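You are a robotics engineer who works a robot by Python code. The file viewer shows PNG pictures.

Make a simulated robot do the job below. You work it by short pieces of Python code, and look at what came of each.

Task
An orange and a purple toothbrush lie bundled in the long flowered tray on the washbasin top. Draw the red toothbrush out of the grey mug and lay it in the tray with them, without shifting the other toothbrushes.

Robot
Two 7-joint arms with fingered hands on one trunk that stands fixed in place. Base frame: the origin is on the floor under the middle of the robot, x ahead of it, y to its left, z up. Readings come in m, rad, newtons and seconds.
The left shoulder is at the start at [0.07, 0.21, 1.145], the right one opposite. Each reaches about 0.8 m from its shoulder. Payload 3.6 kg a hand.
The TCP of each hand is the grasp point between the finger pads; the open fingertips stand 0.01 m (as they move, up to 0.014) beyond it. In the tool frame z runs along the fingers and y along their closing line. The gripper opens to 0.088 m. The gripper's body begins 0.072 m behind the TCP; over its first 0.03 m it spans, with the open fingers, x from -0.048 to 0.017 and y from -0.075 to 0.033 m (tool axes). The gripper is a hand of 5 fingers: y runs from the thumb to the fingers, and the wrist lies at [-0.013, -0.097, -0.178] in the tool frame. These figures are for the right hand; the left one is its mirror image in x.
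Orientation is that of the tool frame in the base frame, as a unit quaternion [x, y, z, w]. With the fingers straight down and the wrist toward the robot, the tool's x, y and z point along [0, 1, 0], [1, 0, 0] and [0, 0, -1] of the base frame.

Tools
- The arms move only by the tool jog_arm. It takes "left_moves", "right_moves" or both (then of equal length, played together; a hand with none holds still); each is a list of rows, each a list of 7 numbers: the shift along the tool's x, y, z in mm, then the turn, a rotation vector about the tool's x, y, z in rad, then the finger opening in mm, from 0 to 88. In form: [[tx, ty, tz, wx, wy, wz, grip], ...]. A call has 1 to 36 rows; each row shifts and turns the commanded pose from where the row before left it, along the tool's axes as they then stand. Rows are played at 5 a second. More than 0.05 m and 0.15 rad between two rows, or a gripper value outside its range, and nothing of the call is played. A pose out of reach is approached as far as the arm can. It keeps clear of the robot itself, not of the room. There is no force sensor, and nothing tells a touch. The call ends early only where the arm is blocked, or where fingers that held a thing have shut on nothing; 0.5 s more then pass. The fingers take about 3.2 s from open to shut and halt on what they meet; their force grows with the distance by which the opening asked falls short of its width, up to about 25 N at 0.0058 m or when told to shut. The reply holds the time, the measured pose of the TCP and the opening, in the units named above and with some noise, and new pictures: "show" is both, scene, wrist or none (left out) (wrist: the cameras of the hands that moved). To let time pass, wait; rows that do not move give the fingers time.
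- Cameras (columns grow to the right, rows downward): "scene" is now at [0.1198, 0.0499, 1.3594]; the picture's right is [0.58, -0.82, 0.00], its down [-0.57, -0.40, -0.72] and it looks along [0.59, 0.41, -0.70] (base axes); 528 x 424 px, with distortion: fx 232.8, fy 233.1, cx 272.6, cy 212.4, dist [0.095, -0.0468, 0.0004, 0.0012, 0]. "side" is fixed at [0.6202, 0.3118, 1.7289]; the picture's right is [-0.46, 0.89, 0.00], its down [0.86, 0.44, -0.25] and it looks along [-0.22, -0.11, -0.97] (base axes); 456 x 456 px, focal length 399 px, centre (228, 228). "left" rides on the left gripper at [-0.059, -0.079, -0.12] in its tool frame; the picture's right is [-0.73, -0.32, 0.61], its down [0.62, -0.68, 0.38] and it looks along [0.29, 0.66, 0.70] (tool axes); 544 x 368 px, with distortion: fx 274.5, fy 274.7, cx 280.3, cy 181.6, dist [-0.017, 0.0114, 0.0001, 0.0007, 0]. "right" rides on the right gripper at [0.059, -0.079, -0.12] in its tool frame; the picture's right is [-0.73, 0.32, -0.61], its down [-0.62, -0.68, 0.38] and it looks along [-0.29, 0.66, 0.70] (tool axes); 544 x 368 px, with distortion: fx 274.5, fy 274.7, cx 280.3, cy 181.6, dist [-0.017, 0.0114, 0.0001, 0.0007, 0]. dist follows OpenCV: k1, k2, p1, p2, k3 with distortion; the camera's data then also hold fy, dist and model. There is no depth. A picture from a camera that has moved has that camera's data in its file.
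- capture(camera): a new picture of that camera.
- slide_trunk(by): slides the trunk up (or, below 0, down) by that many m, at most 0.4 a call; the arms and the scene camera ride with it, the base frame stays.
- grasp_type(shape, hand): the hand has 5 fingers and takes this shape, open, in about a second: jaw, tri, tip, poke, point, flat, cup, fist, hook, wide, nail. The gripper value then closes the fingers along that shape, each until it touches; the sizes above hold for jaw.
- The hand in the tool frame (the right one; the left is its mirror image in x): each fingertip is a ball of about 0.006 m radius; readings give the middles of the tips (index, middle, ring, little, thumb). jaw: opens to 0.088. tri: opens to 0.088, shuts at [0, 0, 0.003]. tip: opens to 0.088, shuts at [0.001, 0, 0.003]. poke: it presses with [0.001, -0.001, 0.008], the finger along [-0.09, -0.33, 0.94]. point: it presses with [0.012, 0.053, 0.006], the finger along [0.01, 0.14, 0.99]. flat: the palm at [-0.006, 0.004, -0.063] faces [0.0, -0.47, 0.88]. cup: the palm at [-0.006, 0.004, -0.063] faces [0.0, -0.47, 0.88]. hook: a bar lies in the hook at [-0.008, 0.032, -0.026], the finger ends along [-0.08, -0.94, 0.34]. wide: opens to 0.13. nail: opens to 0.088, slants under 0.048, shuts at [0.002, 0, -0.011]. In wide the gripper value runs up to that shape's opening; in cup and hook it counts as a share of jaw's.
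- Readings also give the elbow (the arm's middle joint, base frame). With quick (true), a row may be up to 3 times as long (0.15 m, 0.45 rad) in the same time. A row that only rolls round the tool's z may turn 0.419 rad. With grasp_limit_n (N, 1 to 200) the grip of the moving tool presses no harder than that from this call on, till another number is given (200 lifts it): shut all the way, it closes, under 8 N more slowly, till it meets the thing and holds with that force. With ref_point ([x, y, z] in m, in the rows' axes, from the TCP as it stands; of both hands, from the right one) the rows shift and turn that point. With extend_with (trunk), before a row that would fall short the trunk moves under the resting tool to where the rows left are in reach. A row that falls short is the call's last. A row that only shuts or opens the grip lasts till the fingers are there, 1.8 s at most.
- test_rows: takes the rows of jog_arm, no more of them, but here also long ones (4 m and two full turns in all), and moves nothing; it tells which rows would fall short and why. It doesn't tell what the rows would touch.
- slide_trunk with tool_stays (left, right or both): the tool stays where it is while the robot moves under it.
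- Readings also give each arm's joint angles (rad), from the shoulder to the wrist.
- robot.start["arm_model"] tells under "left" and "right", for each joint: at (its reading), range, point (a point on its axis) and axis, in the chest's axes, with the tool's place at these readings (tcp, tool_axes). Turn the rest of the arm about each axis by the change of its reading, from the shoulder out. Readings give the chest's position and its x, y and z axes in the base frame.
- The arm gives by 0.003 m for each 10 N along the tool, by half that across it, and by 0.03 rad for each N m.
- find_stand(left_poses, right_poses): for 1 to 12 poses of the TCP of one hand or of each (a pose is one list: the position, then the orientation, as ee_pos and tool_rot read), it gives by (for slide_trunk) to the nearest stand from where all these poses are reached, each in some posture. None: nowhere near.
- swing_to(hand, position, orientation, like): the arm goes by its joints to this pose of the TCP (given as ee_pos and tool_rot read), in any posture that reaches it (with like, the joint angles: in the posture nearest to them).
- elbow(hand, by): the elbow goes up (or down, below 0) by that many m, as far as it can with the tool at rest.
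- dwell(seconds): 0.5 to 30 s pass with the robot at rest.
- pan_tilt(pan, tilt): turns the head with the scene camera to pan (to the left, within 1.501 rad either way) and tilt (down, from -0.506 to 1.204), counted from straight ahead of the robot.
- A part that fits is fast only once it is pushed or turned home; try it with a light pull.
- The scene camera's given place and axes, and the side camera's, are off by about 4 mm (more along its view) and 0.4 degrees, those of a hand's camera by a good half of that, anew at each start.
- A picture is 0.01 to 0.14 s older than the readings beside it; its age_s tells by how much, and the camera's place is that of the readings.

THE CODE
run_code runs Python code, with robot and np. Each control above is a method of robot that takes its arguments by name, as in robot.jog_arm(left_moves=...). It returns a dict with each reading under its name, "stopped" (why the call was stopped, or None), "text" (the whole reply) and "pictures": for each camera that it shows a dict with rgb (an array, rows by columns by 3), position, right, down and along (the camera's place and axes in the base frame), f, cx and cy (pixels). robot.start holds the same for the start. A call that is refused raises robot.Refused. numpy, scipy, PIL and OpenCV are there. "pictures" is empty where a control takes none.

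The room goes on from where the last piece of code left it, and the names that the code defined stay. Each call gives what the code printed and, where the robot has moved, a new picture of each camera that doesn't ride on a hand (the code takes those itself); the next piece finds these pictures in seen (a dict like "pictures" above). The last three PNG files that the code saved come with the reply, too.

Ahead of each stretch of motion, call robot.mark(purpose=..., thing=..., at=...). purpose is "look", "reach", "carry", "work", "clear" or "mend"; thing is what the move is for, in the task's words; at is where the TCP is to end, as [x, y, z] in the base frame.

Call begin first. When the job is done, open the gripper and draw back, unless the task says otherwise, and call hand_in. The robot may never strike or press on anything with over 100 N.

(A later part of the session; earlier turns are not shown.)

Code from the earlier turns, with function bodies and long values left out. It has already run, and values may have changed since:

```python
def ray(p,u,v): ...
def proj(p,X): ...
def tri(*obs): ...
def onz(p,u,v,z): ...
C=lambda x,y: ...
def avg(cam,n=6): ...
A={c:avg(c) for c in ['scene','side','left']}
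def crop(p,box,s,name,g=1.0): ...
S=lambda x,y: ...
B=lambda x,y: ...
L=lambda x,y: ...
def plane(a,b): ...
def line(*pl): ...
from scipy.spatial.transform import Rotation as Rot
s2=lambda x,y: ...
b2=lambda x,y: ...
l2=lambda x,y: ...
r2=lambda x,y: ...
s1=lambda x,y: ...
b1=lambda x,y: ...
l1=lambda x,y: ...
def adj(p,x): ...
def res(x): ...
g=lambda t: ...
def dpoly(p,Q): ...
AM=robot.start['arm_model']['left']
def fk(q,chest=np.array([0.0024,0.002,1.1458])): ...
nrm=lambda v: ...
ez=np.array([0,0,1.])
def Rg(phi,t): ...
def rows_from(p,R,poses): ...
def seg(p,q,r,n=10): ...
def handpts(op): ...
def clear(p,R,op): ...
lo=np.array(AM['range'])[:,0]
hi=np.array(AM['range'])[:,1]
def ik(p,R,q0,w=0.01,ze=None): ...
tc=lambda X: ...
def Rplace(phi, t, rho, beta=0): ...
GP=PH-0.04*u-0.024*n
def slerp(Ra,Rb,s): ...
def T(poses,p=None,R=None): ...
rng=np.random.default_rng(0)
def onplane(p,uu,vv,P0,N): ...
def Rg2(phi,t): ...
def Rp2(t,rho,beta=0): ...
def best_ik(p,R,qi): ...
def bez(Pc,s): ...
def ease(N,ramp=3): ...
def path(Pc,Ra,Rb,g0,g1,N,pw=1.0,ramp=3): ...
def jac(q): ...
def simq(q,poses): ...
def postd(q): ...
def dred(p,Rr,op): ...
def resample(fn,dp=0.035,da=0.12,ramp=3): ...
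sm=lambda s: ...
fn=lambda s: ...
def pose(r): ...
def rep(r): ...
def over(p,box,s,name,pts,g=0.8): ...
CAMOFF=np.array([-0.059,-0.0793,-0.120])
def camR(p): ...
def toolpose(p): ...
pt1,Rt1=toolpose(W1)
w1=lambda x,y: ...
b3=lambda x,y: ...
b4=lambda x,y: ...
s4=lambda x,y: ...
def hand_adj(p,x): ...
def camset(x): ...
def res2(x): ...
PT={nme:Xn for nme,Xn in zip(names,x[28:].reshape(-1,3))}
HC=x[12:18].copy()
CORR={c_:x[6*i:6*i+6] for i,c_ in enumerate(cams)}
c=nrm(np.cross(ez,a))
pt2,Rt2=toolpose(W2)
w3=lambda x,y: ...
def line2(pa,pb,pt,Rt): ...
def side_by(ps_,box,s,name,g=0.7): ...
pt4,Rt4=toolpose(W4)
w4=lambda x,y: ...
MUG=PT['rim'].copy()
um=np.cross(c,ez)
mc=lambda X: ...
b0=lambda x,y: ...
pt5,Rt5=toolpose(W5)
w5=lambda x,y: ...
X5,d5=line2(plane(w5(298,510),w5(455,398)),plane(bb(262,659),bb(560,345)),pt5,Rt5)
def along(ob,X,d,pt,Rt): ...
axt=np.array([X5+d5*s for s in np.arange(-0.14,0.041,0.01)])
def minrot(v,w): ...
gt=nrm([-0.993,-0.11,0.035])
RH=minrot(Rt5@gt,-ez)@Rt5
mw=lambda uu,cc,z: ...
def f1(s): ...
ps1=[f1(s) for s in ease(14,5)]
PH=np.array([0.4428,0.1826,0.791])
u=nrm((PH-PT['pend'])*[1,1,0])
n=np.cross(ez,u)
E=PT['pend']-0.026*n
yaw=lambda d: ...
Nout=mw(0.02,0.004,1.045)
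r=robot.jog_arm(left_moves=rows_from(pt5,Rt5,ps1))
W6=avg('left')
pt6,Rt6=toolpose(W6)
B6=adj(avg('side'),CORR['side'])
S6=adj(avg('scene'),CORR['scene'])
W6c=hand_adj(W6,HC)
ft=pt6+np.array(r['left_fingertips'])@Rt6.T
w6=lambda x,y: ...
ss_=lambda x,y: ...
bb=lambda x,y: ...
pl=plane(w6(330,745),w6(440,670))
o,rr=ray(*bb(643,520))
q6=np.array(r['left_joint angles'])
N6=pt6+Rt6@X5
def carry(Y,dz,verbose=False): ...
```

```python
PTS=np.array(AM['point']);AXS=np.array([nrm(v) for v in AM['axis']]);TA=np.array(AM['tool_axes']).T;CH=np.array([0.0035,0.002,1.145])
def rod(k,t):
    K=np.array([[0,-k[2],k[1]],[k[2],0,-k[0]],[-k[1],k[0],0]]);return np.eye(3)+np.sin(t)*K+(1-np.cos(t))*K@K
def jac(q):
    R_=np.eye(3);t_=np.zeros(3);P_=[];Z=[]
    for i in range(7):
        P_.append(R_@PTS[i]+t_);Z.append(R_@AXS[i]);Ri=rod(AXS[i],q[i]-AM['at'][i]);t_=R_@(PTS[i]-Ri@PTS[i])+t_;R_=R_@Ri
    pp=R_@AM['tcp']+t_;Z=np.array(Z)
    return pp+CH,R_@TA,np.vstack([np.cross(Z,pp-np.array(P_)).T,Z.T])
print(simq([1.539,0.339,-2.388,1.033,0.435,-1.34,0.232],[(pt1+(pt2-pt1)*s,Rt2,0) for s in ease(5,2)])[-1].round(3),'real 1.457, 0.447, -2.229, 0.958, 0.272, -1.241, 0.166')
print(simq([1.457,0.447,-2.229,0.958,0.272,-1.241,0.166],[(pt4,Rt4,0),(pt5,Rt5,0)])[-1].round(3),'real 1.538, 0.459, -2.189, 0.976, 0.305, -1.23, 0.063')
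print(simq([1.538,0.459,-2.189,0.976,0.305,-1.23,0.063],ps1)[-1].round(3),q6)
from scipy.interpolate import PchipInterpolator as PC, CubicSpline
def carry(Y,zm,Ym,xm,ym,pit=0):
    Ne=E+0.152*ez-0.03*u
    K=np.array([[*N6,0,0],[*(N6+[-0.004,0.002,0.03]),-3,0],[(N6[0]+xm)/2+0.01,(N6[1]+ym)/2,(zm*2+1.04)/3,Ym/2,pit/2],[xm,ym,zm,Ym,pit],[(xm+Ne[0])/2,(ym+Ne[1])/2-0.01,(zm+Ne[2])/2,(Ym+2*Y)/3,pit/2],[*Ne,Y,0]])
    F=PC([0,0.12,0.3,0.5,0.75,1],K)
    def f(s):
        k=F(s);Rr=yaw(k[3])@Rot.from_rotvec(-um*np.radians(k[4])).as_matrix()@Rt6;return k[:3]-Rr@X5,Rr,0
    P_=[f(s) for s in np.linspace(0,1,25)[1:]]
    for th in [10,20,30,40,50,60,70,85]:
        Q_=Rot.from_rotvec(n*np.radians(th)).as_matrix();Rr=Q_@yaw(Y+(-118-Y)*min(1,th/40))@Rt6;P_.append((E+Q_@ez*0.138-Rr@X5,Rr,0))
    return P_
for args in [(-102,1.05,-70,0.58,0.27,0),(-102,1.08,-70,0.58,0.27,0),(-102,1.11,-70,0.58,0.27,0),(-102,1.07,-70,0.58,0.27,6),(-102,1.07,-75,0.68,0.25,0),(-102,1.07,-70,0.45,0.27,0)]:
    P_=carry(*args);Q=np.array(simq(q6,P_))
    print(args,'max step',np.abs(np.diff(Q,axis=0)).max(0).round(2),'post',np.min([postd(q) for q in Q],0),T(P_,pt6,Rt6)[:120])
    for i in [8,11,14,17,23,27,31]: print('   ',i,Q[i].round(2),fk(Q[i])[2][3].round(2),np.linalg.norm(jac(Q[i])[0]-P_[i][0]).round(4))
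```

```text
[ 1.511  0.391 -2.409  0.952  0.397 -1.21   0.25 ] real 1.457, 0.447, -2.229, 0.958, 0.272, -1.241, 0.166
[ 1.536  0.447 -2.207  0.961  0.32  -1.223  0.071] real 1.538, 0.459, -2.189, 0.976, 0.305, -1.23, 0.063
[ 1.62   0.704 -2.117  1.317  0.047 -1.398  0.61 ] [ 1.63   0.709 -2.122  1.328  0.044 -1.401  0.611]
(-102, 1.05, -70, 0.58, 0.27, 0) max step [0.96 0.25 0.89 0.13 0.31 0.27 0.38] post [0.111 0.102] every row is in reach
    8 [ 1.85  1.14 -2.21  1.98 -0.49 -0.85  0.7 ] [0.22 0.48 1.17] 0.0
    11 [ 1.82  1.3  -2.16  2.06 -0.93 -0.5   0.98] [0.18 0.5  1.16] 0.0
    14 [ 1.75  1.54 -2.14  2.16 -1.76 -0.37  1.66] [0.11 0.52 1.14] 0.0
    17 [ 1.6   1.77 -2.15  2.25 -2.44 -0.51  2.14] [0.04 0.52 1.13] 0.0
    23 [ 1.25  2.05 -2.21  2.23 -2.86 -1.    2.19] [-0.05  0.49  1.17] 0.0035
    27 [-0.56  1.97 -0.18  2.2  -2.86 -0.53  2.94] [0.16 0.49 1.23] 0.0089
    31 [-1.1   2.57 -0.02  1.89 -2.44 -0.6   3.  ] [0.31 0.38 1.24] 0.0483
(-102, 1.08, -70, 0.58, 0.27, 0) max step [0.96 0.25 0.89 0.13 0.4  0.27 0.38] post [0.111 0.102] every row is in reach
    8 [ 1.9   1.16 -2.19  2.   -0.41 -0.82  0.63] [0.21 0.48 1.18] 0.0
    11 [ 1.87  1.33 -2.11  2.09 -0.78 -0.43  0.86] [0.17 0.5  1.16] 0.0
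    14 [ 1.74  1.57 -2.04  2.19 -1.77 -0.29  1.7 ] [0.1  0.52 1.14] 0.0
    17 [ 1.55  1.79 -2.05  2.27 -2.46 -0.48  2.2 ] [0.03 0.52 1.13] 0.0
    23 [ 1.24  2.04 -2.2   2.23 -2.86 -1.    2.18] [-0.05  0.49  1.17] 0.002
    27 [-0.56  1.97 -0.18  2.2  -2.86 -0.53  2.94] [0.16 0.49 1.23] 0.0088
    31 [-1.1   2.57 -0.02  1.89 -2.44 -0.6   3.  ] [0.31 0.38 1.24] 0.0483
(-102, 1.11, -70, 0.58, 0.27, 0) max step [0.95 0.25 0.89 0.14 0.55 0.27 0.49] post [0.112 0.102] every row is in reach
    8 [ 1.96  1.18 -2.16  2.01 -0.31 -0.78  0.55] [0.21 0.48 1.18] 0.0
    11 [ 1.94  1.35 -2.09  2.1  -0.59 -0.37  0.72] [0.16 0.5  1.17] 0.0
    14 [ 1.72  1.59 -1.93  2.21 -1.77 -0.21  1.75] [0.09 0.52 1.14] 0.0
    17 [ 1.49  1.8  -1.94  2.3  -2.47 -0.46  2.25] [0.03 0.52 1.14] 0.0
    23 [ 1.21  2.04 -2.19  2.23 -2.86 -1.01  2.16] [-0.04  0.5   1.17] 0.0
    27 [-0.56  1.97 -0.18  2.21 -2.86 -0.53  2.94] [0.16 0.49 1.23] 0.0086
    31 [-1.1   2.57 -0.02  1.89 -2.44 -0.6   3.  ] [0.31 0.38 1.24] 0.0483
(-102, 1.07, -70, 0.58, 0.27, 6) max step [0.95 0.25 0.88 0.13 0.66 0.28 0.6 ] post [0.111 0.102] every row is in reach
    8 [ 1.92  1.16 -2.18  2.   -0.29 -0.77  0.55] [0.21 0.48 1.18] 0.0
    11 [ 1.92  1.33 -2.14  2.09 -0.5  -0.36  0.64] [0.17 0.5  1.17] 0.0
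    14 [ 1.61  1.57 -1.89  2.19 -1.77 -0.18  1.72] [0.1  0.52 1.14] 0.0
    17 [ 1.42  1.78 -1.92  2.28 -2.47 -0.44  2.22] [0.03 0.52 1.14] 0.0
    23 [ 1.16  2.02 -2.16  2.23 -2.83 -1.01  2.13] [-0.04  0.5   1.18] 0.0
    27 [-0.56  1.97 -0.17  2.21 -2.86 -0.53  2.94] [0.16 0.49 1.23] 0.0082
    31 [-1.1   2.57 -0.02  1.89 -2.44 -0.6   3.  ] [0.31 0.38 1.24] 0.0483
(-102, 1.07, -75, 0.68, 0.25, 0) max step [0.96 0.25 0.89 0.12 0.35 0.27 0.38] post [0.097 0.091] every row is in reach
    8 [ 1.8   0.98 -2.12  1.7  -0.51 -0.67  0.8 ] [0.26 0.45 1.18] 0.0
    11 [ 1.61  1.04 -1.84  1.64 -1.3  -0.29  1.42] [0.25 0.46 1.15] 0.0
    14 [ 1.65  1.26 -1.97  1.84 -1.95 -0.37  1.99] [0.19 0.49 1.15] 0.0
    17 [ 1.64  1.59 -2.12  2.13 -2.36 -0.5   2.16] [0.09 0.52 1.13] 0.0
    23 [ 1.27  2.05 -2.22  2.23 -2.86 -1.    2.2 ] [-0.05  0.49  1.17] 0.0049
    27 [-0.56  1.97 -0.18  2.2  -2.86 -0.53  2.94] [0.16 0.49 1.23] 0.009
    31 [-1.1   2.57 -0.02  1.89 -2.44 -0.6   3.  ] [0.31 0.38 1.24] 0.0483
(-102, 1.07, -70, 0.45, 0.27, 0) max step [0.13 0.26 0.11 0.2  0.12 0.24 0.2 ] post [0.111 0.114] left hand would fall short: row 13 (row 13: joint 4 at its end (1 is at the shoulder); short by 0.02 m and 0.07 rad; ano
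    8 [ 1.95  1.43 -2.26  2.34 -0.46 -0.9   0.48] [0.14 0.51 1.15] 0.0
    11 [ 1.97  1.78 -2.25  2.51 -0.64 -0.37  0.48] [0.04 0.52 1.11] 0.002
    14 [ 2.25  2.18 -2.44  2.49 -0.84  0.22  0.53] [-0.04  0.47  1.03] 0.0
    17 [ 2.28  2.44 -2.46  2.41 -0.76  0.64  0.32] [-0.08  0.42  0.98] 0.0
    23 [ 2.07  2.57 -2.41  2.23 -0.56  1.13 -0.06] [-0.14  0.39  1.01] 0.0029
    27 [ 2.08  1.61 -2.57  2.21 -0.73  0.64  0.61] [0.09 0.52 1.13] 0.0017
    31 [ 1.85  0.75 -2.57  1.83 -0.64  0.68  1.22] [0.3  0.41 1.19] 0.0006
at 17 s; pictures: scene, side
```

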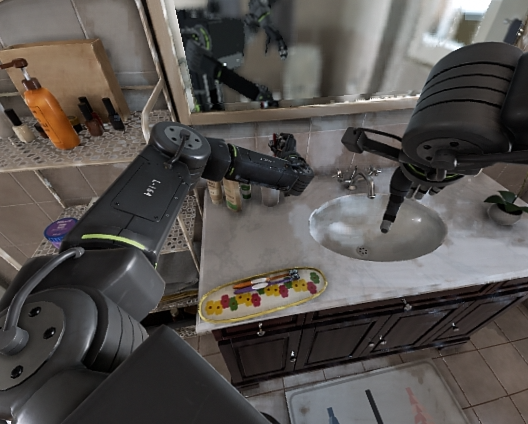

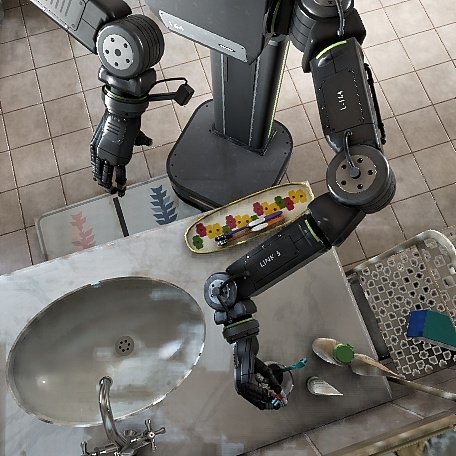

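```python
def simq(q,poses,k=0.15):
    q=np.array(q,float);out=[]
    for p,Rr,_ in poses:
        for it in range(5):
            pp,RR,J=jac(q);Mx=Rr@RR.T;e=np.r_[p-pp,0.5*np.array([Mx[2,1]-Mx[1,2],Mx[0,2]-Mx[2,0],Mx[1,0]-Mx[0,1]])]
            Ji=J.T@np.linalg.inv(J@J.T+1e-4*np.eye(6))
            z=k*(np.maximum(lo+0.36-q,0)-np.maximum(q-hi+0.36,0));z[5]*=0.2
            q=np.clip(q+Ji@(e*(0.5 if it<2 else 1))+(z-Ji@(J@z) if it<3 else 0),lo,hi)
        out.append(q.copy())
    return out
def score(args,dz=0,k=0.15,full=False):
    P_=carry(*args)
    if dz: P_=[(pt6,Rt6,0)]+[(p-dz*ez,Rr,0) for p,Rr,_ in P_[3:]]
    Q=np.array(simq(q6,P_,k))
    marg=np.minimum(Q-lo,hi-Q)[7:].min(0);step=np.abs(np.diff(Q,axis=0))[3:].max()
    err=max(np.linalg.norm(jac(Q[i])[0]-P_[i][0]) for i in range(5,len(Q),3))
    sc=min(marg.min(),0.25)-0.5*step-10*err-0.5*(args[1]-1.03)
    return (sc,marg.round(2),round(step,2),round(err,4),Q,P_) if full else sc
import time;t0=time.time();RES=[]
while time.time()-t0<40:
    args=(rng.uniform(-110,-88),rng.uniform(1.03,1.12),rng.uniform(-85,-50),rng.uniform(0.40,0.56),rng.uniform(0.18,0.36),rng.uniform(0,4))
    dz=rng.choice([0,0.06]);RES.append((min(score(args,dz),score(args,dz,0.0)+0.15),dz,args))
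RES.sort(key=lambda t:-t[0]);print(len(RES))
for d_ in [0,0.06]:
    for sc,dz,args in [x_ for x_ in RES if x_[1]==d_][:6]: print(round(sc,3),dz,np.round(args,3),score(args,dz,full=True)[1:4])
```

```text
721
-0.038 0.0 [-108.798    1.102  -64.24     0.512    0.36     3.267] (array([0.89, 0.36, 0.18, 0.25, 1.78, 0.34, 1.49]), np.float64(0.37), np.float64(0.0))
-0.058 0.0 [-105.987    1.1    -70.875    0.5      0.296    3.471] (array([0.88, 0.28, 0.15, 0.16, 1.8 , 0.37, 1.51]), np.float64(0.35), np.float64(0.0))
-0.058 0.0 [-101.583    1.1    -72.608    0.496    0.323    3.721] (array([0.89, 0.27, 0.16, 0.19, 1.75, 0.44, 1.47]), np.float64(0.37), np.float64(0.0))
-0.08 0.0 [-102.049    1.12   -78.501    0.52     0.25     3.473] (array([0.82, 0.22, 0.14, 0.14, 1.8 , 0.42, 1.51]), np.float64(0.34), np.float64(0.0))
-0.099 0.0 [-101.5      1.067  -70.083    0.452    0.317    2.117] (array([0.79, 0.08, 0.07, 0.09, 1.91, 0.36, 1.59]), np.float64(0.3), np.float64(0.0))
-0.099 0.0 [-101.934    1.075  -76.835    0.403    0.345    0.754] (array([0.86, 0.1 , 0.07, 0.13, 1.9 , 0.37, 1.58]), np.float64(0.3), np.float64(0.0))
-0.747 0.06 [-88.739   1.089 -68.906   0.417   0.317   3.626] (array([0.74, 0.  , 0.  , 0.02, 1.83, 0.52, 1.92]), np.float64(0.32), np.float64(0.0555))
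-0.772 0.06 [-93.647   1.118 -58.624   0.418   0.349   3.368] (array([0.9 , 0.03, 0.  , 0.  , 2.3 , 0.45, 1.92]), np.float64(0.32), np.float64(0.0569))
-0.788 0.06 [-90.827   1.115 -54.504   0.435   0.345   0.833] (array([0.75, 0.  , 0.  , 0.  , 1.99, 0.49, 1.92]), np.float64(0.33), np.float64(0.0579))
-0.84 0.06 [-91.502   1.111 -66.616   0.463   0.244   3.762] (array([0.62, 0.  , 0.  , 0.  , 1.43, 0.47, 1.92]), np.float64(0.4), np.float64(0.0599))
-0.852 0.06 [-95.04    1.084 -62.608   0.458   0.354   3.782] (array([0.58, 0.  , 0.  , 0.16, 1.68, 0.4 , 1.93]), np.float64(0.36), np.float64(0.0646))
-0.856 0.06 [-99.77    1.114 -62.157   0.434   0.339   2.957] (array([0.8 , 0.07, 0.  , 0.03, 2.22, 0.35, 1.93]), np.float64(0.34), np.float64(0.0645))
at 17 s; pictures: none, as the robot has not moved
```

```python
Y=-106
Ne=E+0.160*ez-0.035*u
def mkcarry(zm,Ym,pit,xm,ym,N=36):
    K=np.array([[*N6,0,0],[*(N6+[-0.004,0.002,0.032]),-2,0],[0.615,0.378,zm-0.01,Ym*0.42,pit*0.5],[xm,ym,zm,Ym,pit],[(xm+Ne[0])/2-0.005,(ym+Ne[1])/2,(zm+Ne[2])/2+0.012,(Ym+2*Y)/3,pit*0.7],[*Ne,Y,0]])
    F=PC([0,0.085,0.29,0.55,0.78,1],K)
    def f(s):
        k=F(s);Rr=yaw(k[3])@Rot.from_rotvec(-um*np.radians(k[4])).as_matrix()@Rt6;return k[:3]-Rr@X5,Rr,0
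    return [f(s) for s in ease(N,8)]
lay=[]
for th in [10,20,30,40,50,60,70,85]:
    Q_=Rot.from_rotvec(n*np.radians(th)).as_matrix();Rr=Q_@yaw(Y+(-118-Y)*min(1,th/40))@Rt6;lay.append((E+Q_@ez*0.138-Rr@X5,Rr,0))
for args in [(1.08,-70,3,0.46,0.335),(1.07,-72,3,0.44,0.335),(1.09,-68,3,0.47,0.345)]:
    pc=mkcarry(*args);Q=np.array(simq(q6,pc+lay))
    print(args,np.minimum(Q-lo,hi-Q)[12:].min(0).round(2),np.abs(np.diff(Q[:36],axis=0)).max(0).round(2),np.min([postd(q) for q in Q],0),Q[35].round(2),Q[-1].round(2))
    print(T(pc,pt6,Rt6),'|',T(pc[1::2]+lay,pt6,Rt6))
pc=mkcarry(1.08,-70,3,0.46,0.335);Q=np.array(simq(q6,pc))
Ns=np.array([N6]+[p+Rr@X5 for p,Rr,_ in pc]);print('acc',np.linalg.norm(np.diff(Ns,2,axis=0),axis=1).max()/0.04)
for (p,Rr,_),q in zip(pc,Q):
    e_=p+Rr@(X5-0.14*d5);print(e_.round(3),np.linalg.norm((e_-MUG)[:2]).round(3),(p+Rr@CAMOFF).round(3),q.round(2))
```

```text
(1.08, -70, 3, 0.46, 0.335) [0.95 0.21 0.13 0.15 1.83 0.34 1.53] [0.05 0.12 0.06 0.11 0.05 0.17 0.07] [0.111 0.101] [ 1.8   2.34 -2.37  2.21 -0.26  1.08 -0.36] [ 1.6   0.93 -2.17  1.83 -1.01  0.87  1.47]
every row is in reach | every row is in reach
(1.07, -72, 3, 0.44, 0.335) [0.94 0.17 0.1  0.13 1.86 0.32 1.55] [0.03 0.14 0.05 0.11 0.06 0.18 0.05] [0.111 0.107] [ 1.84  2.37 -2.38  2.21 -0.31  1.09 -0.31] [ 1.64  0.91 -2.23  1.83 -0.97  0.84  1.45]
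every row is in reach | every row is in reach
(1.09, -68, 3, 0.47, 0.345) [0.92 0.27 0.17 0.17 1.79 0.35 1.5 ] [0.08 0.12 0.09 0.11 0.07 0.16 0.1 ] [0.112 0.094] [ 1.73  2.29 -2.36  2.21 -0.19  1.06 -0.44] [ 1.53  0.95 -2.08  1.83 -1.06  0.91  1.5 ]
every row is in reach | every row is in reach
acc 0.1532686342685321
[0.692 0.432 0.866] 0.029 [0.59  0.331 0.941] [ 1.62  0.71 -2.12  1.32  0.04 -1.4   0.62]
[0.692 0.433 0.87 ] 0.028 [0.59  0.331 0.945] [ 1.63  0.71 -2.12  1.33  0.05 -1.39  0.61]
[0.691 0.433 0.875] 0.028 [0.589 0.332 0.951] [ 1.65  0.72 -2.12  1.34  0.05 -1.39  0.6 ]
[0.69  0.433 0.882] 0.027 [0.588 0.333 0.958] [ 1.66  0.74 -2.12  1.36  0.05 -1.39  0.59]
[0.689 0.434 0.89 ] 0.026 [0.585 0.334 0.965] [ 1.68  0.75 -2.12  1.39  0.05 -1.38  0.58]
[0.687 0.433 0.897] 0.024 [0.582 0.336 0.973] [ 1.7   0.77 -2.12  1.42  0.04 -1.38  0.57]
[0.683 0.43  0.904] 0.021 [0.574 0.336 0.98 ] [ 1.73  0.81 -2.13  1.48  0.03 -1.36  0.56]
[0.675 0.42  0.912] 0.02 [0.56  0.334 0.988] [ 1.77  0.86 -2.14  1.58 -0.01 -1.34  0.55]
[0.664 0.408 0.918] 0.029 [0.542 0.333 0.995] [ 1.8   0.93 -2.15  1.69 -0.05 -1.3   0.54]
[0.651 0.394 0.924] 0.045 [0.523 0.331 1.001] [ 1.84  1.   -2.16  1.79 -0.09 -1.24  0.53]
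[0.636 0.381 0.928] 0.062 [0.503 0.332 1.006] [ 1.88  1.07 -2.18  1.89 -0.14 -1.17  0.52]
[0.622 0.372 0.931] 0.077 [0.485 0.335 1.01 ] [ 1.9   1.15 -2.19  1.97 -0.19 -1.1   0.5 ]
[0.605 0.364 0.933] 0.094 [0.465 0.34  1.012] [ 1.93  1.23 -2.2   2.05 -0.24 -1.    0.49]
[0.584 0.356 0.935] 0.113 [0.443 0.346 1.015] [ 1.96  1.33 -2.21  2.13 -0.29 -0.89  0.46]
[0.561 0.349 0.936] 0.134 [0.421 0.353 1.017] [ 1.99  1.45 -2.21  2.2  -0.33 -0.75  0.43]
[0.537 0.343 0.938] 0.157 [0.398 0.361 1.019] [ 2.01  1.57 -2.21  2.26 -0.34 -0.6   0.38]
[0.512 0.337 0.939] 0.181 [0.376 0.369 1.021] [ 2.02  1.69 -2.19  2.3  -0.33 -0.43  0.32]
[0.489 0.332 0.94 ] 0.203 [0.356 0.376 1.022] [ 1.99  1.79 -2.13  2.34 -0.3  -0.27  0.25]
[0.468 0.328 0.94 ] 0.224 [0.339 0.383 1.023] [ 1.94  1.87 -2.07  2.36 -0.27 -0.12  0.21]
[0.449 0.325 0.94 ] 0.242 [0.325 0.389 1.022] [ 1.92  1.94 -2.04  2.37 -0.27  0.01  0.2 ]
[0.432 0.322 0.936] 0.258 [0.313 0.395 1.018] [ 1.92  2.   -2.04  2.36 -0.28  0.14  0.19]
[0.416 0.319 0.929] 0.274 [0.302 0.401 1.011] [ 1.94  2.05 -2.06  2.36 -0.28  0.27  0.17]
[0.4   0.317 0.92 ] 0.289 [0.292 0.406 1.002] [ 1.95  2.1  -2.09  2.34 -0.28  0.39  0.13]
[0.385 0.315 0.909] 0.304 [0.282 0.41  0.991] [ 1.96  2.15 -2.12  2.33 -0.28  0.5   0.09]
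[0.37  0.312 0.899] 0.319 [0.272 0.414 0.98 ] [ 1.96  2.19 -2.15  2.31 -0.28  0.59  0.06]
[0.354 0.31  0.888] 0.334 [0.262 0.416 0.969] [ 1.95  2.22 -2.17  2.3  -0.29  0.68  0.02]
[0.339 0.307 0.879] 0.349 [0.251 0.417 0.958] [ 1.94  2.26 -2.19  2.3  -0.29  0.76 -0.01]
[0.324 0.304 0.868] 0.364 [0.24  0.417 0.947] [ 1.93  2.29 -2.22  2.28 -0.3   0.83 -0.05]
[0.31  0.301 0.856] 0.379 [0.229 0.418 0.935] [ 1.91  2.31 -2.24  2.27 -0.3   0.9  -0.1 ]
[0.297 0.298 0.845] 0.392 [0.22  0.417 0.923] [ 1.9   2.33 -2.27  2.26 -0.3   0.95 -0.15]
[0.286 0.295 0.836] 0.403 [0.211 0.417 0.913] [ 1.88  2.34 -2.3   2.24 -0.3   1.   -0.19]
[0.277 0.293 0.828] 0.412 [0.204 0.416 0.904] [ 1.86  2.35 -2.32  2.23 -0.3   1.03 -0.23]
[0.27  0.291 0.821] 0.42 [0.198 0.416 0.897] [ 1.84  2.35 -2.34  2.22 -0.29  1.05 -0.27]
[0.264 0.29  0.816] 0.425 [0.194 0.415 0.891] [ 1.83  2.35 -2.36  2.21 -0.28  1.07 -0.31]
[0.261 0.289 0.812] 0.429 [0.191 0.415 0.888] [ 1.81  2.34 -2.37  2.21 -0.27  1.07 -0.34]
[0.259 0.289 0.811] 0.43 [0.19  0.414 0.886] [ 1.8   2.34 -2.37  2.21 -0.26  1.08 -0.36]
at 17 s; pictures: scene, side
```

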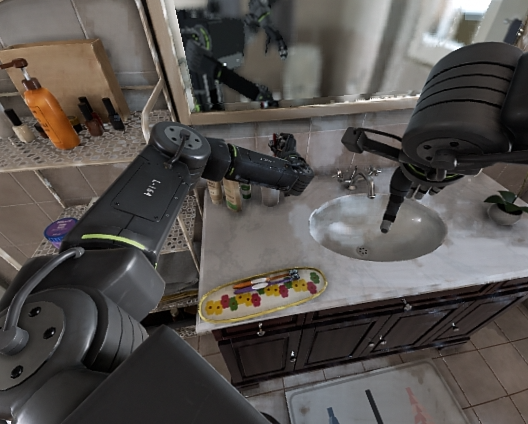

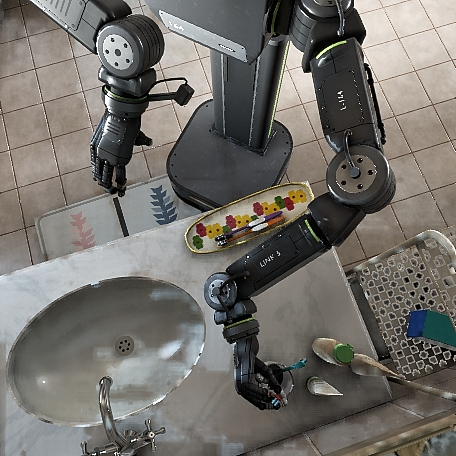

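```python
robot.mark(purpose="carry",thing="red toothbrush",at=[float(v) for v in GP])
r=robot.jog_arm(left_moves=rows_from(pt6,Rt6,pc));rep(r)
W7=avg('left');pt7,Rt7=toolpose(W7);print(pt7,pt7-pc[-1][0])
B7=adj(avg('side'),CORR['side']);S7=adj(avg('scene'),CORR['scene']);W7c=hand_adj(W7,HC)
ft=pt7+np.array(r['left_fingertips'])@Rt7.T
over(W7c,(0,0,544,368),2,'a.png',[(ft,'lime'),(pt7+axt@Rt7.T,'yellow')])
over(B7,(240,130,340,230),10,'b.png',[(ft,'lime'),(pt7+axt@Rt7.T,'yellow')],.7)
over(S7,(160,230,270,340),9,'c.png',[(ft,'lime'),(pt7+axt@Rt7.T,'yellow')],.6)
```

```text
None 24.5 [0.2734, 0.2998, 0.9515] [0.712, -0.106, 0.67, 0.182] 0.0 [1.763, 2.309, -2.354, 2.215, -0.225, 1.059, -0.386] [-0.1135, 0.4506, 1.0899] [0.0007, 0.0019, 1.1468]
[[-0.0077, 0.0025, 0.0035], [0.0077, -0.0013, 0.0031], [0.0205, -0.0028, -0.0551], [0.0306, -0.0044, -0.0591], [-0.0006, -0.0017, 0.0017]]
[0.27399797 0.30132793 0.9491719 ] [ 1.41506701e-03  1.94614197e-03 -5.06294526e-05]
at 25 s; pictures: scene, side, a.png, b.png, c.png
```

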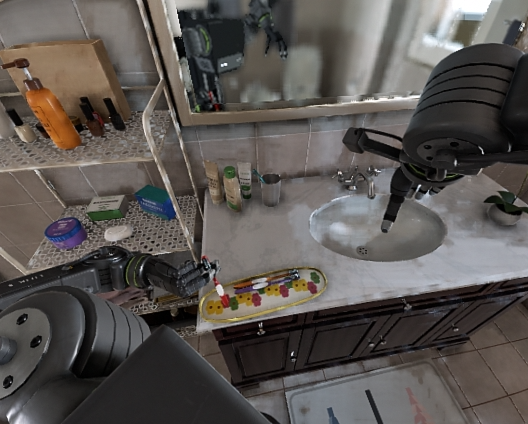

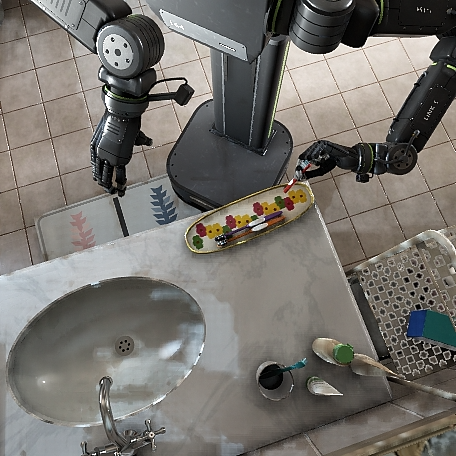

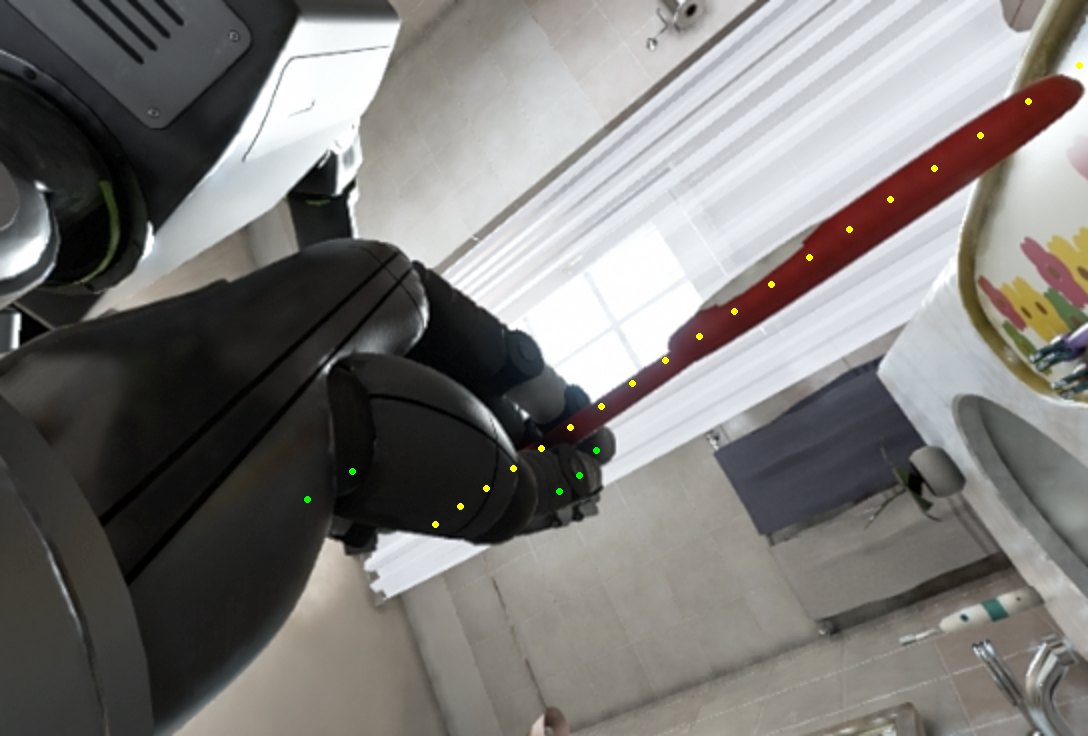

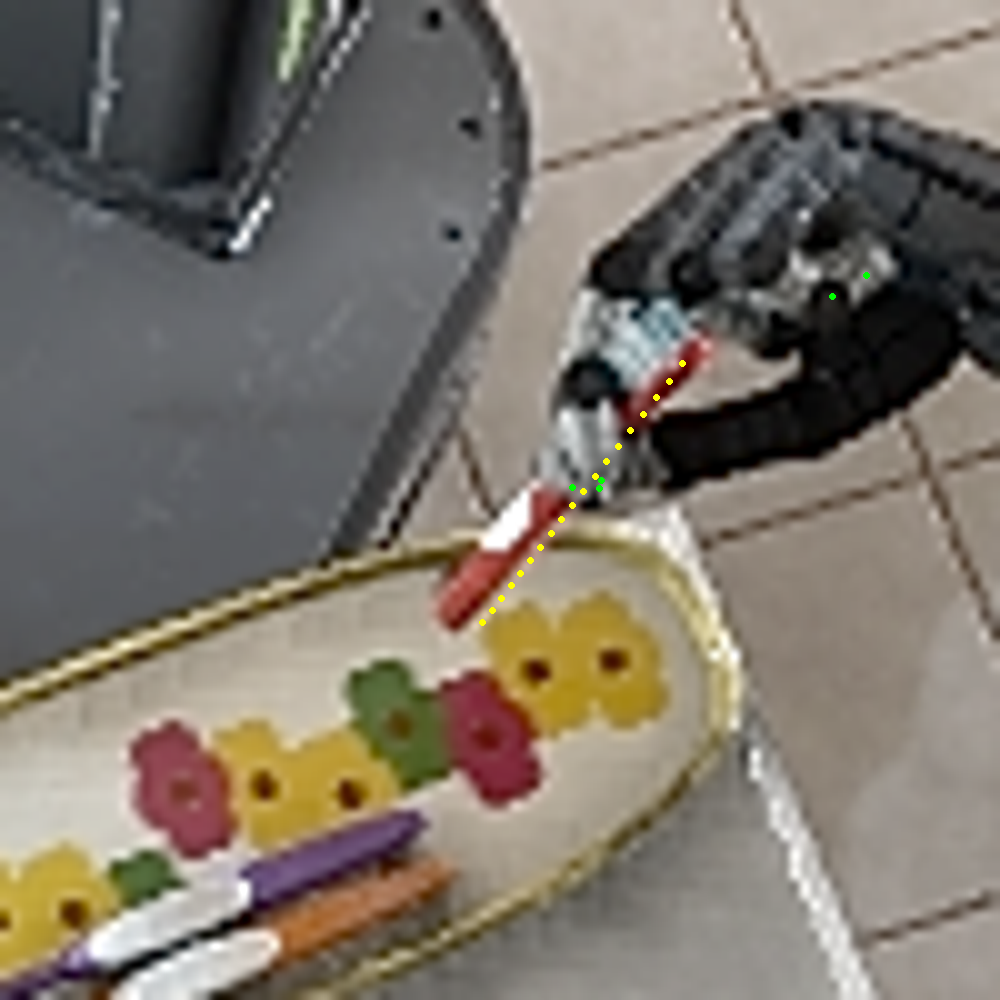

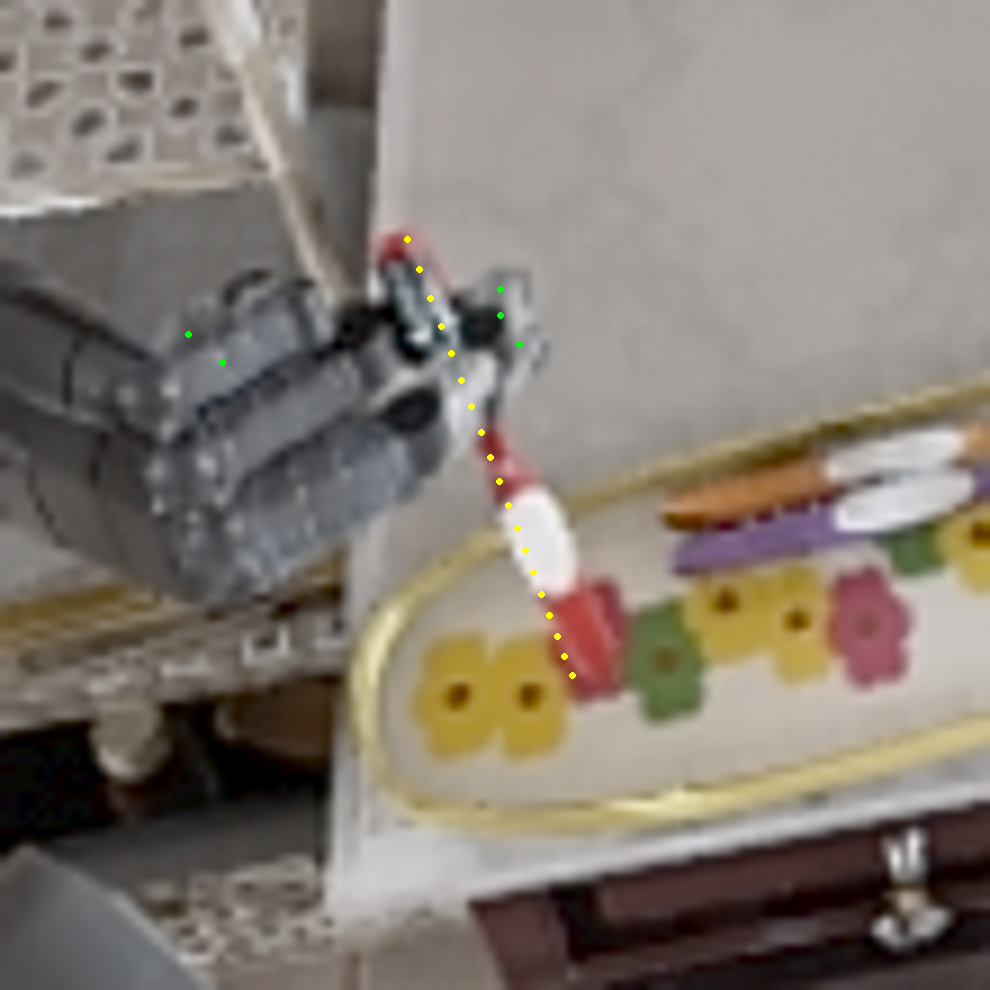

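```python
w7=lambda x,y:(W7c,x/2-.5,y/2-.5)
bb=lambda x,y:(B7,240+x/10-.5,130+y/10-.5)
ss_=lambda x,y:(S7,160+x/9-.5,230+y/9-.5)
e7=tri(w7(1083,86),bb(447,622),ss_(600,680));t7=tri(bb(703,343),ss_(397,236));print(e7,t7,np.linalg.norm(t7[0]-e7[0]))
print(tc(e7[0]),tc(t7[0]))
pls=[plane(w7(605,410),w7(1083,86)),plane(bb(703,343),bb(447,622)),plane(ss_(397,236),ss_(600,680))]
d7=line(*pls);print('lean u,n',d7@u,d7@n,'tool',Rt7.T@d7)
for i,j in [(0,1),(0,2),(1,2)]:print(line2(pls[i],pls[j],pt7,Rt7))
print('end in tool',Rt7.T@(e7[0]-pt7),Rt7.T@(t7[0]-pt7))
for nm,o1,o2 in [('fy7',bb(612,660),ss_(458,695)),('fy8',bb(537,670),ss_(529,695)),('fg2',bb(400,722),ss_(665,660)),('fy6',bb(350,793),ss_(726,602))]:print(nm,tri(o1,o2))
print('mid tip',tri(bb(578,478),ss_(505,292)),ft[1])
print('u in tool',np.degrees(np.arctan2(u@Rt7[:,1],u@Rt7[:,2])))
side_by([A['side'],B7],(245,352,315,402),10,'c.png')
crop(B7,(285,145,335,195),20,'a.png',.55)
crop(W7,(240,160,340,280),9,'b.png',.45)
```

```text
(array([0.265 , 0.2839, 0.8086]), [0.0028, 0.0023, 0.0009]) (array([0.2598, 0.3072, 0.9939]), [0.0013, 0.0013]) 0.18683152838854583
[-0.2014 -0.0362] [-0.2203 -0.0217]
0.78 [0.2663 0.2798] [-0.0027 -0.0023 -0.0019]
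0.8 [0.2659 0.2824] [-0.0025 -0.0021 -0.0017]
0.85 [0.2648 0.289 ] [-0.002  -0.0017 -0.0014]
0.875 [0.2642 0.2923] [-0.0017 -0.0014 -0.0012]
0.9 [0.2637 0.2955] [-0.0014 -0.0012 -0.001 ]
0.92 [0.2632 0.2982] [-0.0012 -0.001  -0.0009]
0.945 [0.2626 0.3014] [-0.001  -0.0008 -0.0007]
[-0.02223686  0.13004563  0.99125862] [1.35690648 1.07637007 0.01524018]
lean u,n -0.10044010785167785 0.08554605947214597 tool [ 0.99423987  0.00671712 -0.10696707]
(array([ 1.89593931e-17,  4.35167983e-03, -8.57990109e-03]), array([ 0.99125822,  0.00154523, -0.13192705]))
(array([-4.45687990e-17,  2.34153127e-03, -1.14477884e-02]), array([ 0.99467287,  0.02408738, -0.10022813]))
(array([ 5.97236662e-17,  4.76508526e-03, -1.15062439e-02]), array([ 0.995022  , -0.00308543, -0.0996077 ]))
end in tool [-0.14185803  0.00288181  0.00362632] [ 0.04382187  0.0054677  -0.01692377]
fy7 (array([0.2451, 0.3225, 0.7864]), [0.0002, 0.0002])
fy8 (array([0.256 , 0.3067, 0.7861]), [0.0, 0.0])
fg2 (array([0.2841, 0.2821, 0.787 ]), [0.0, 0.0])
fy6 (array([0.3064, 0.279 , 0.7871]), [0.0001, 0.0001])
mid tip (array([0.2787, 0.2987, 0.9569]), [0.0018, 0.0018]) [0.27795653 0.30200525 0.95655167]
u in tool 16.52499964350848
at 25 s; pictures: c.png, a.png, b.png
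```

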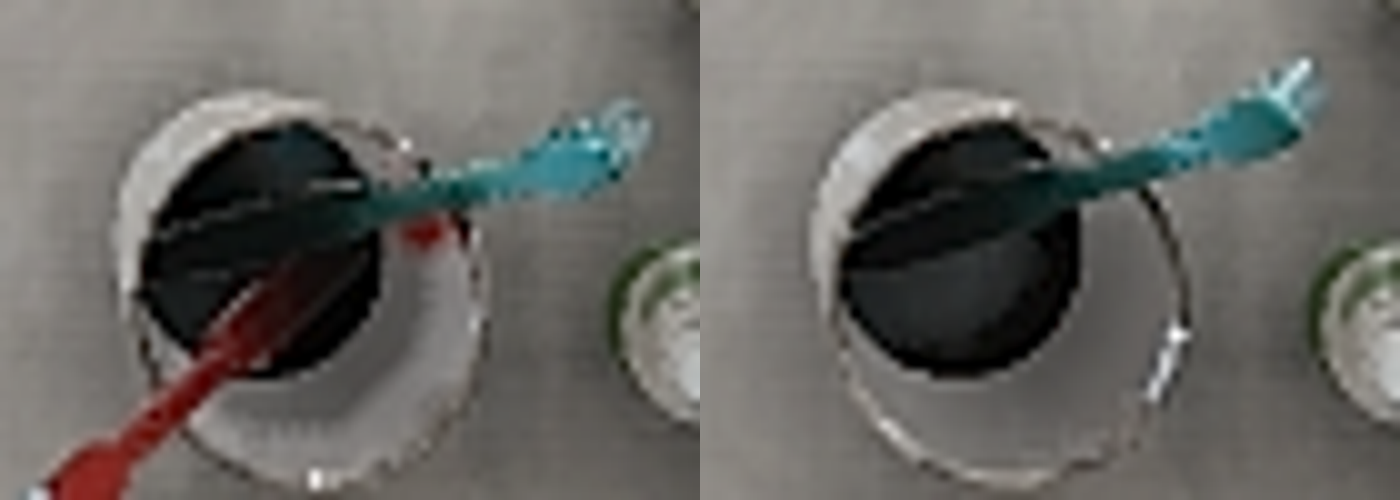

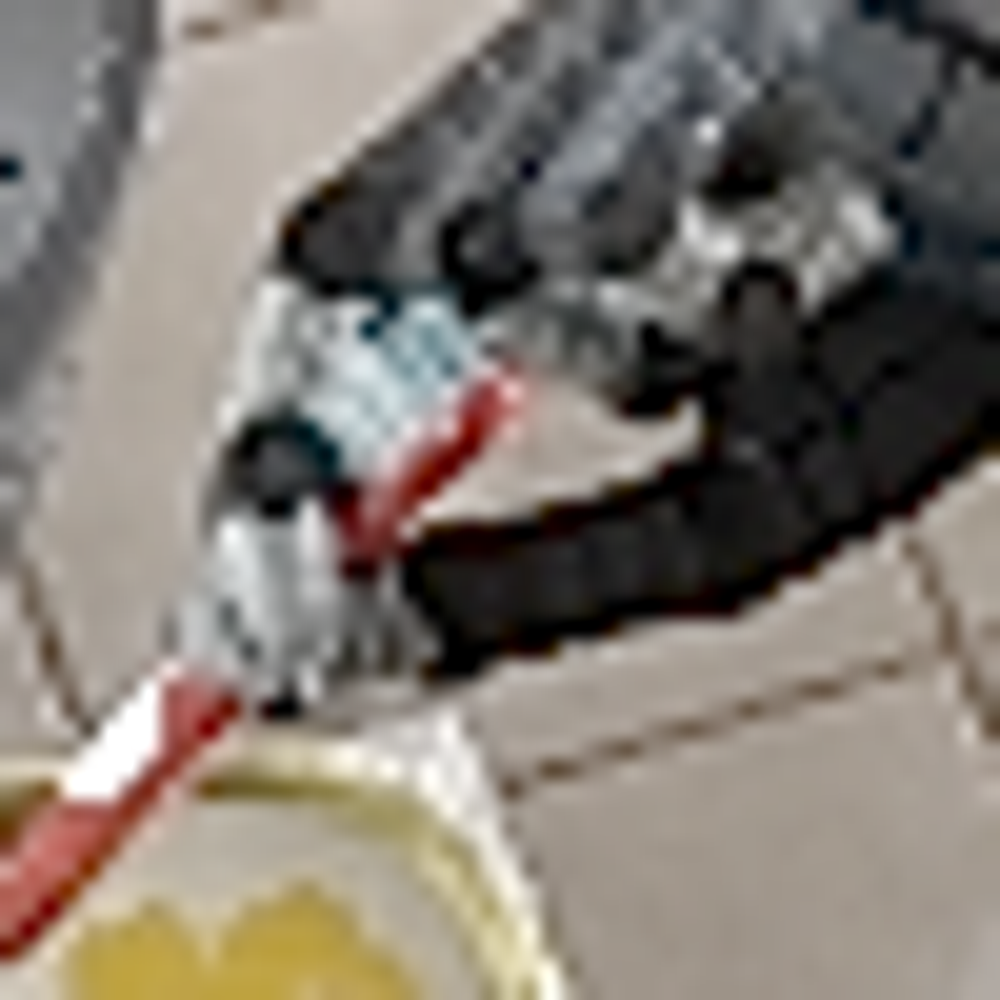

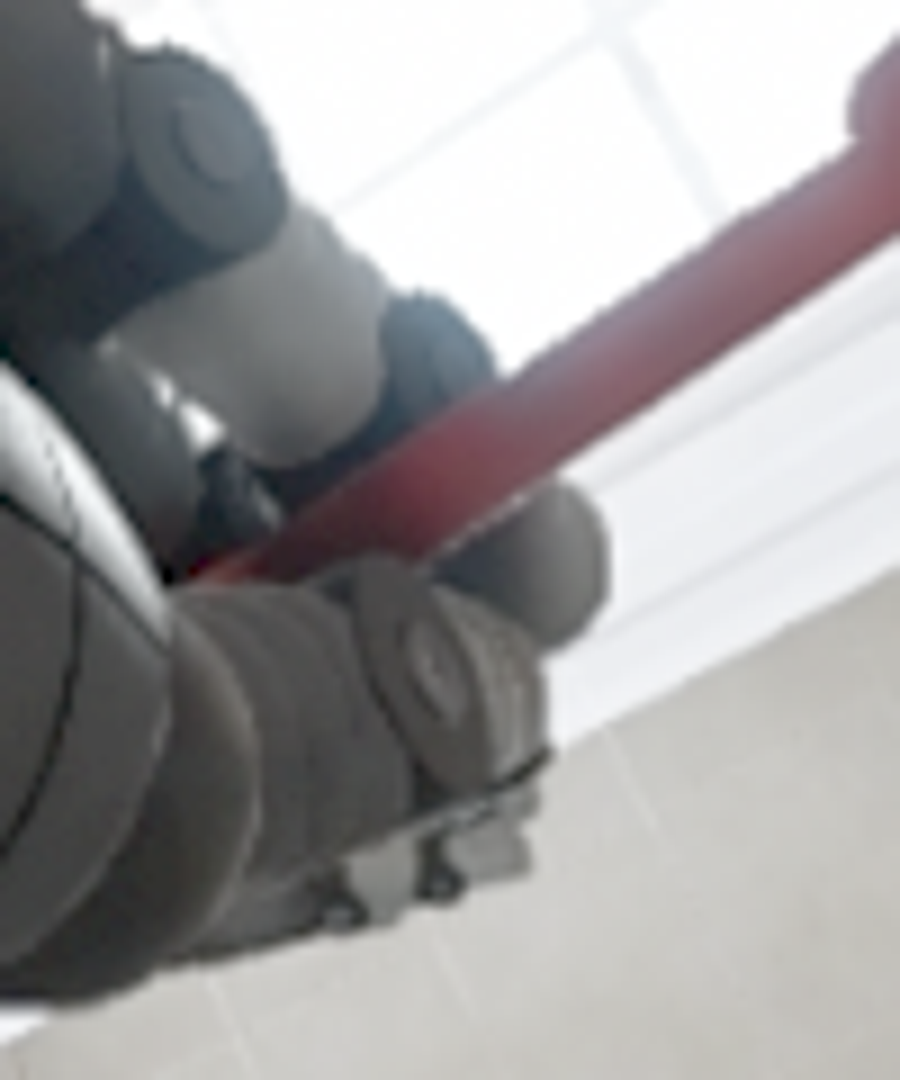

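```python
X7=np.array([0,0.0035,-0.0108]);d7t=nrm([0.994,0.008,-0.107])
N7=pt7+Rt7@X7;print(tc(N7),N7)
tw=lambda uu,nn,z:np.array([*(PH+uu*u+nn*n)[:2],z])
N8=tw(-0.18,-0.025,0.932)
R8=Rot.from_rotvec(n*np.radians(25)).as_matrix()@Rt7
ps=[]
for s in ease(9,4):
    Rr=slerp(Rt7,R8,s);ps.append((N7+(N8-N7)*s-Rr@X7,Rr,0))
q7=r['left_joint angles'];print(np.array(simq(q7,ps))[-1].round(2),T(ps,pt7,Rt7))
r=robot.jog_arm(left_moves=rows_from(pt7,Rt7,ps));rep(r)
axt=np.array([X7+d7t*s for s in np.arange(-0.14,0.041,0.01)])
def look():
    W=avg('left',4);pt,Rt=toolpose(W);return hand_adj(W,HC),adj(avg('side',4),CORR['side']),adj(avg('scene',4),CORR['scene']),pt,Rt
W8,B8,S8,pt8,Rt8=look();print(pt8-ps[-1][0])
ft=pt8+np.array(r['left_fingertips'])@Rt8.T;ov=[(ft,'lime'),(pt8+axt@Rt8.T,'yellow')]
over(W8,(0,0,544,368),2,'a.png',ov);over(B8,(225,135,325,235),10,'b.png',ov,.7);over(S8,(175,230,285,340),9,'c.png',ov,.6)
```

```text
[-0.215  -0.0235] [0.26272662 0.30243271 0.94996327]
[ 1.41  2.1  -2.01  2.38 -0.41  0.66  0.  ] every row is in reach
None 26.9 [0.2989, 0.2764, 0.9298] [0.831, -0.168, 0.521, 0.097] 0.0 [1.431, 2.101, -2.012, 2.391, -0.443, 0.668, 0.038] [-0.0623, 0.489, 1.1492] [0.001, 0.0019, 1.1468]
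[[-0.0077, 0.0025, 0.0035], [0.0077, -0.0013, 0.0031], [0.0205, -0.0028, -0.0551], [0.0306, -0.0044, -0.0591], [-0.0006, -0.0017, 0.0017]]
[-0.00066627 -0.00163604  0.00199853]
at 27 s; pictures: scene, side, a.png, b.png, c.png
```

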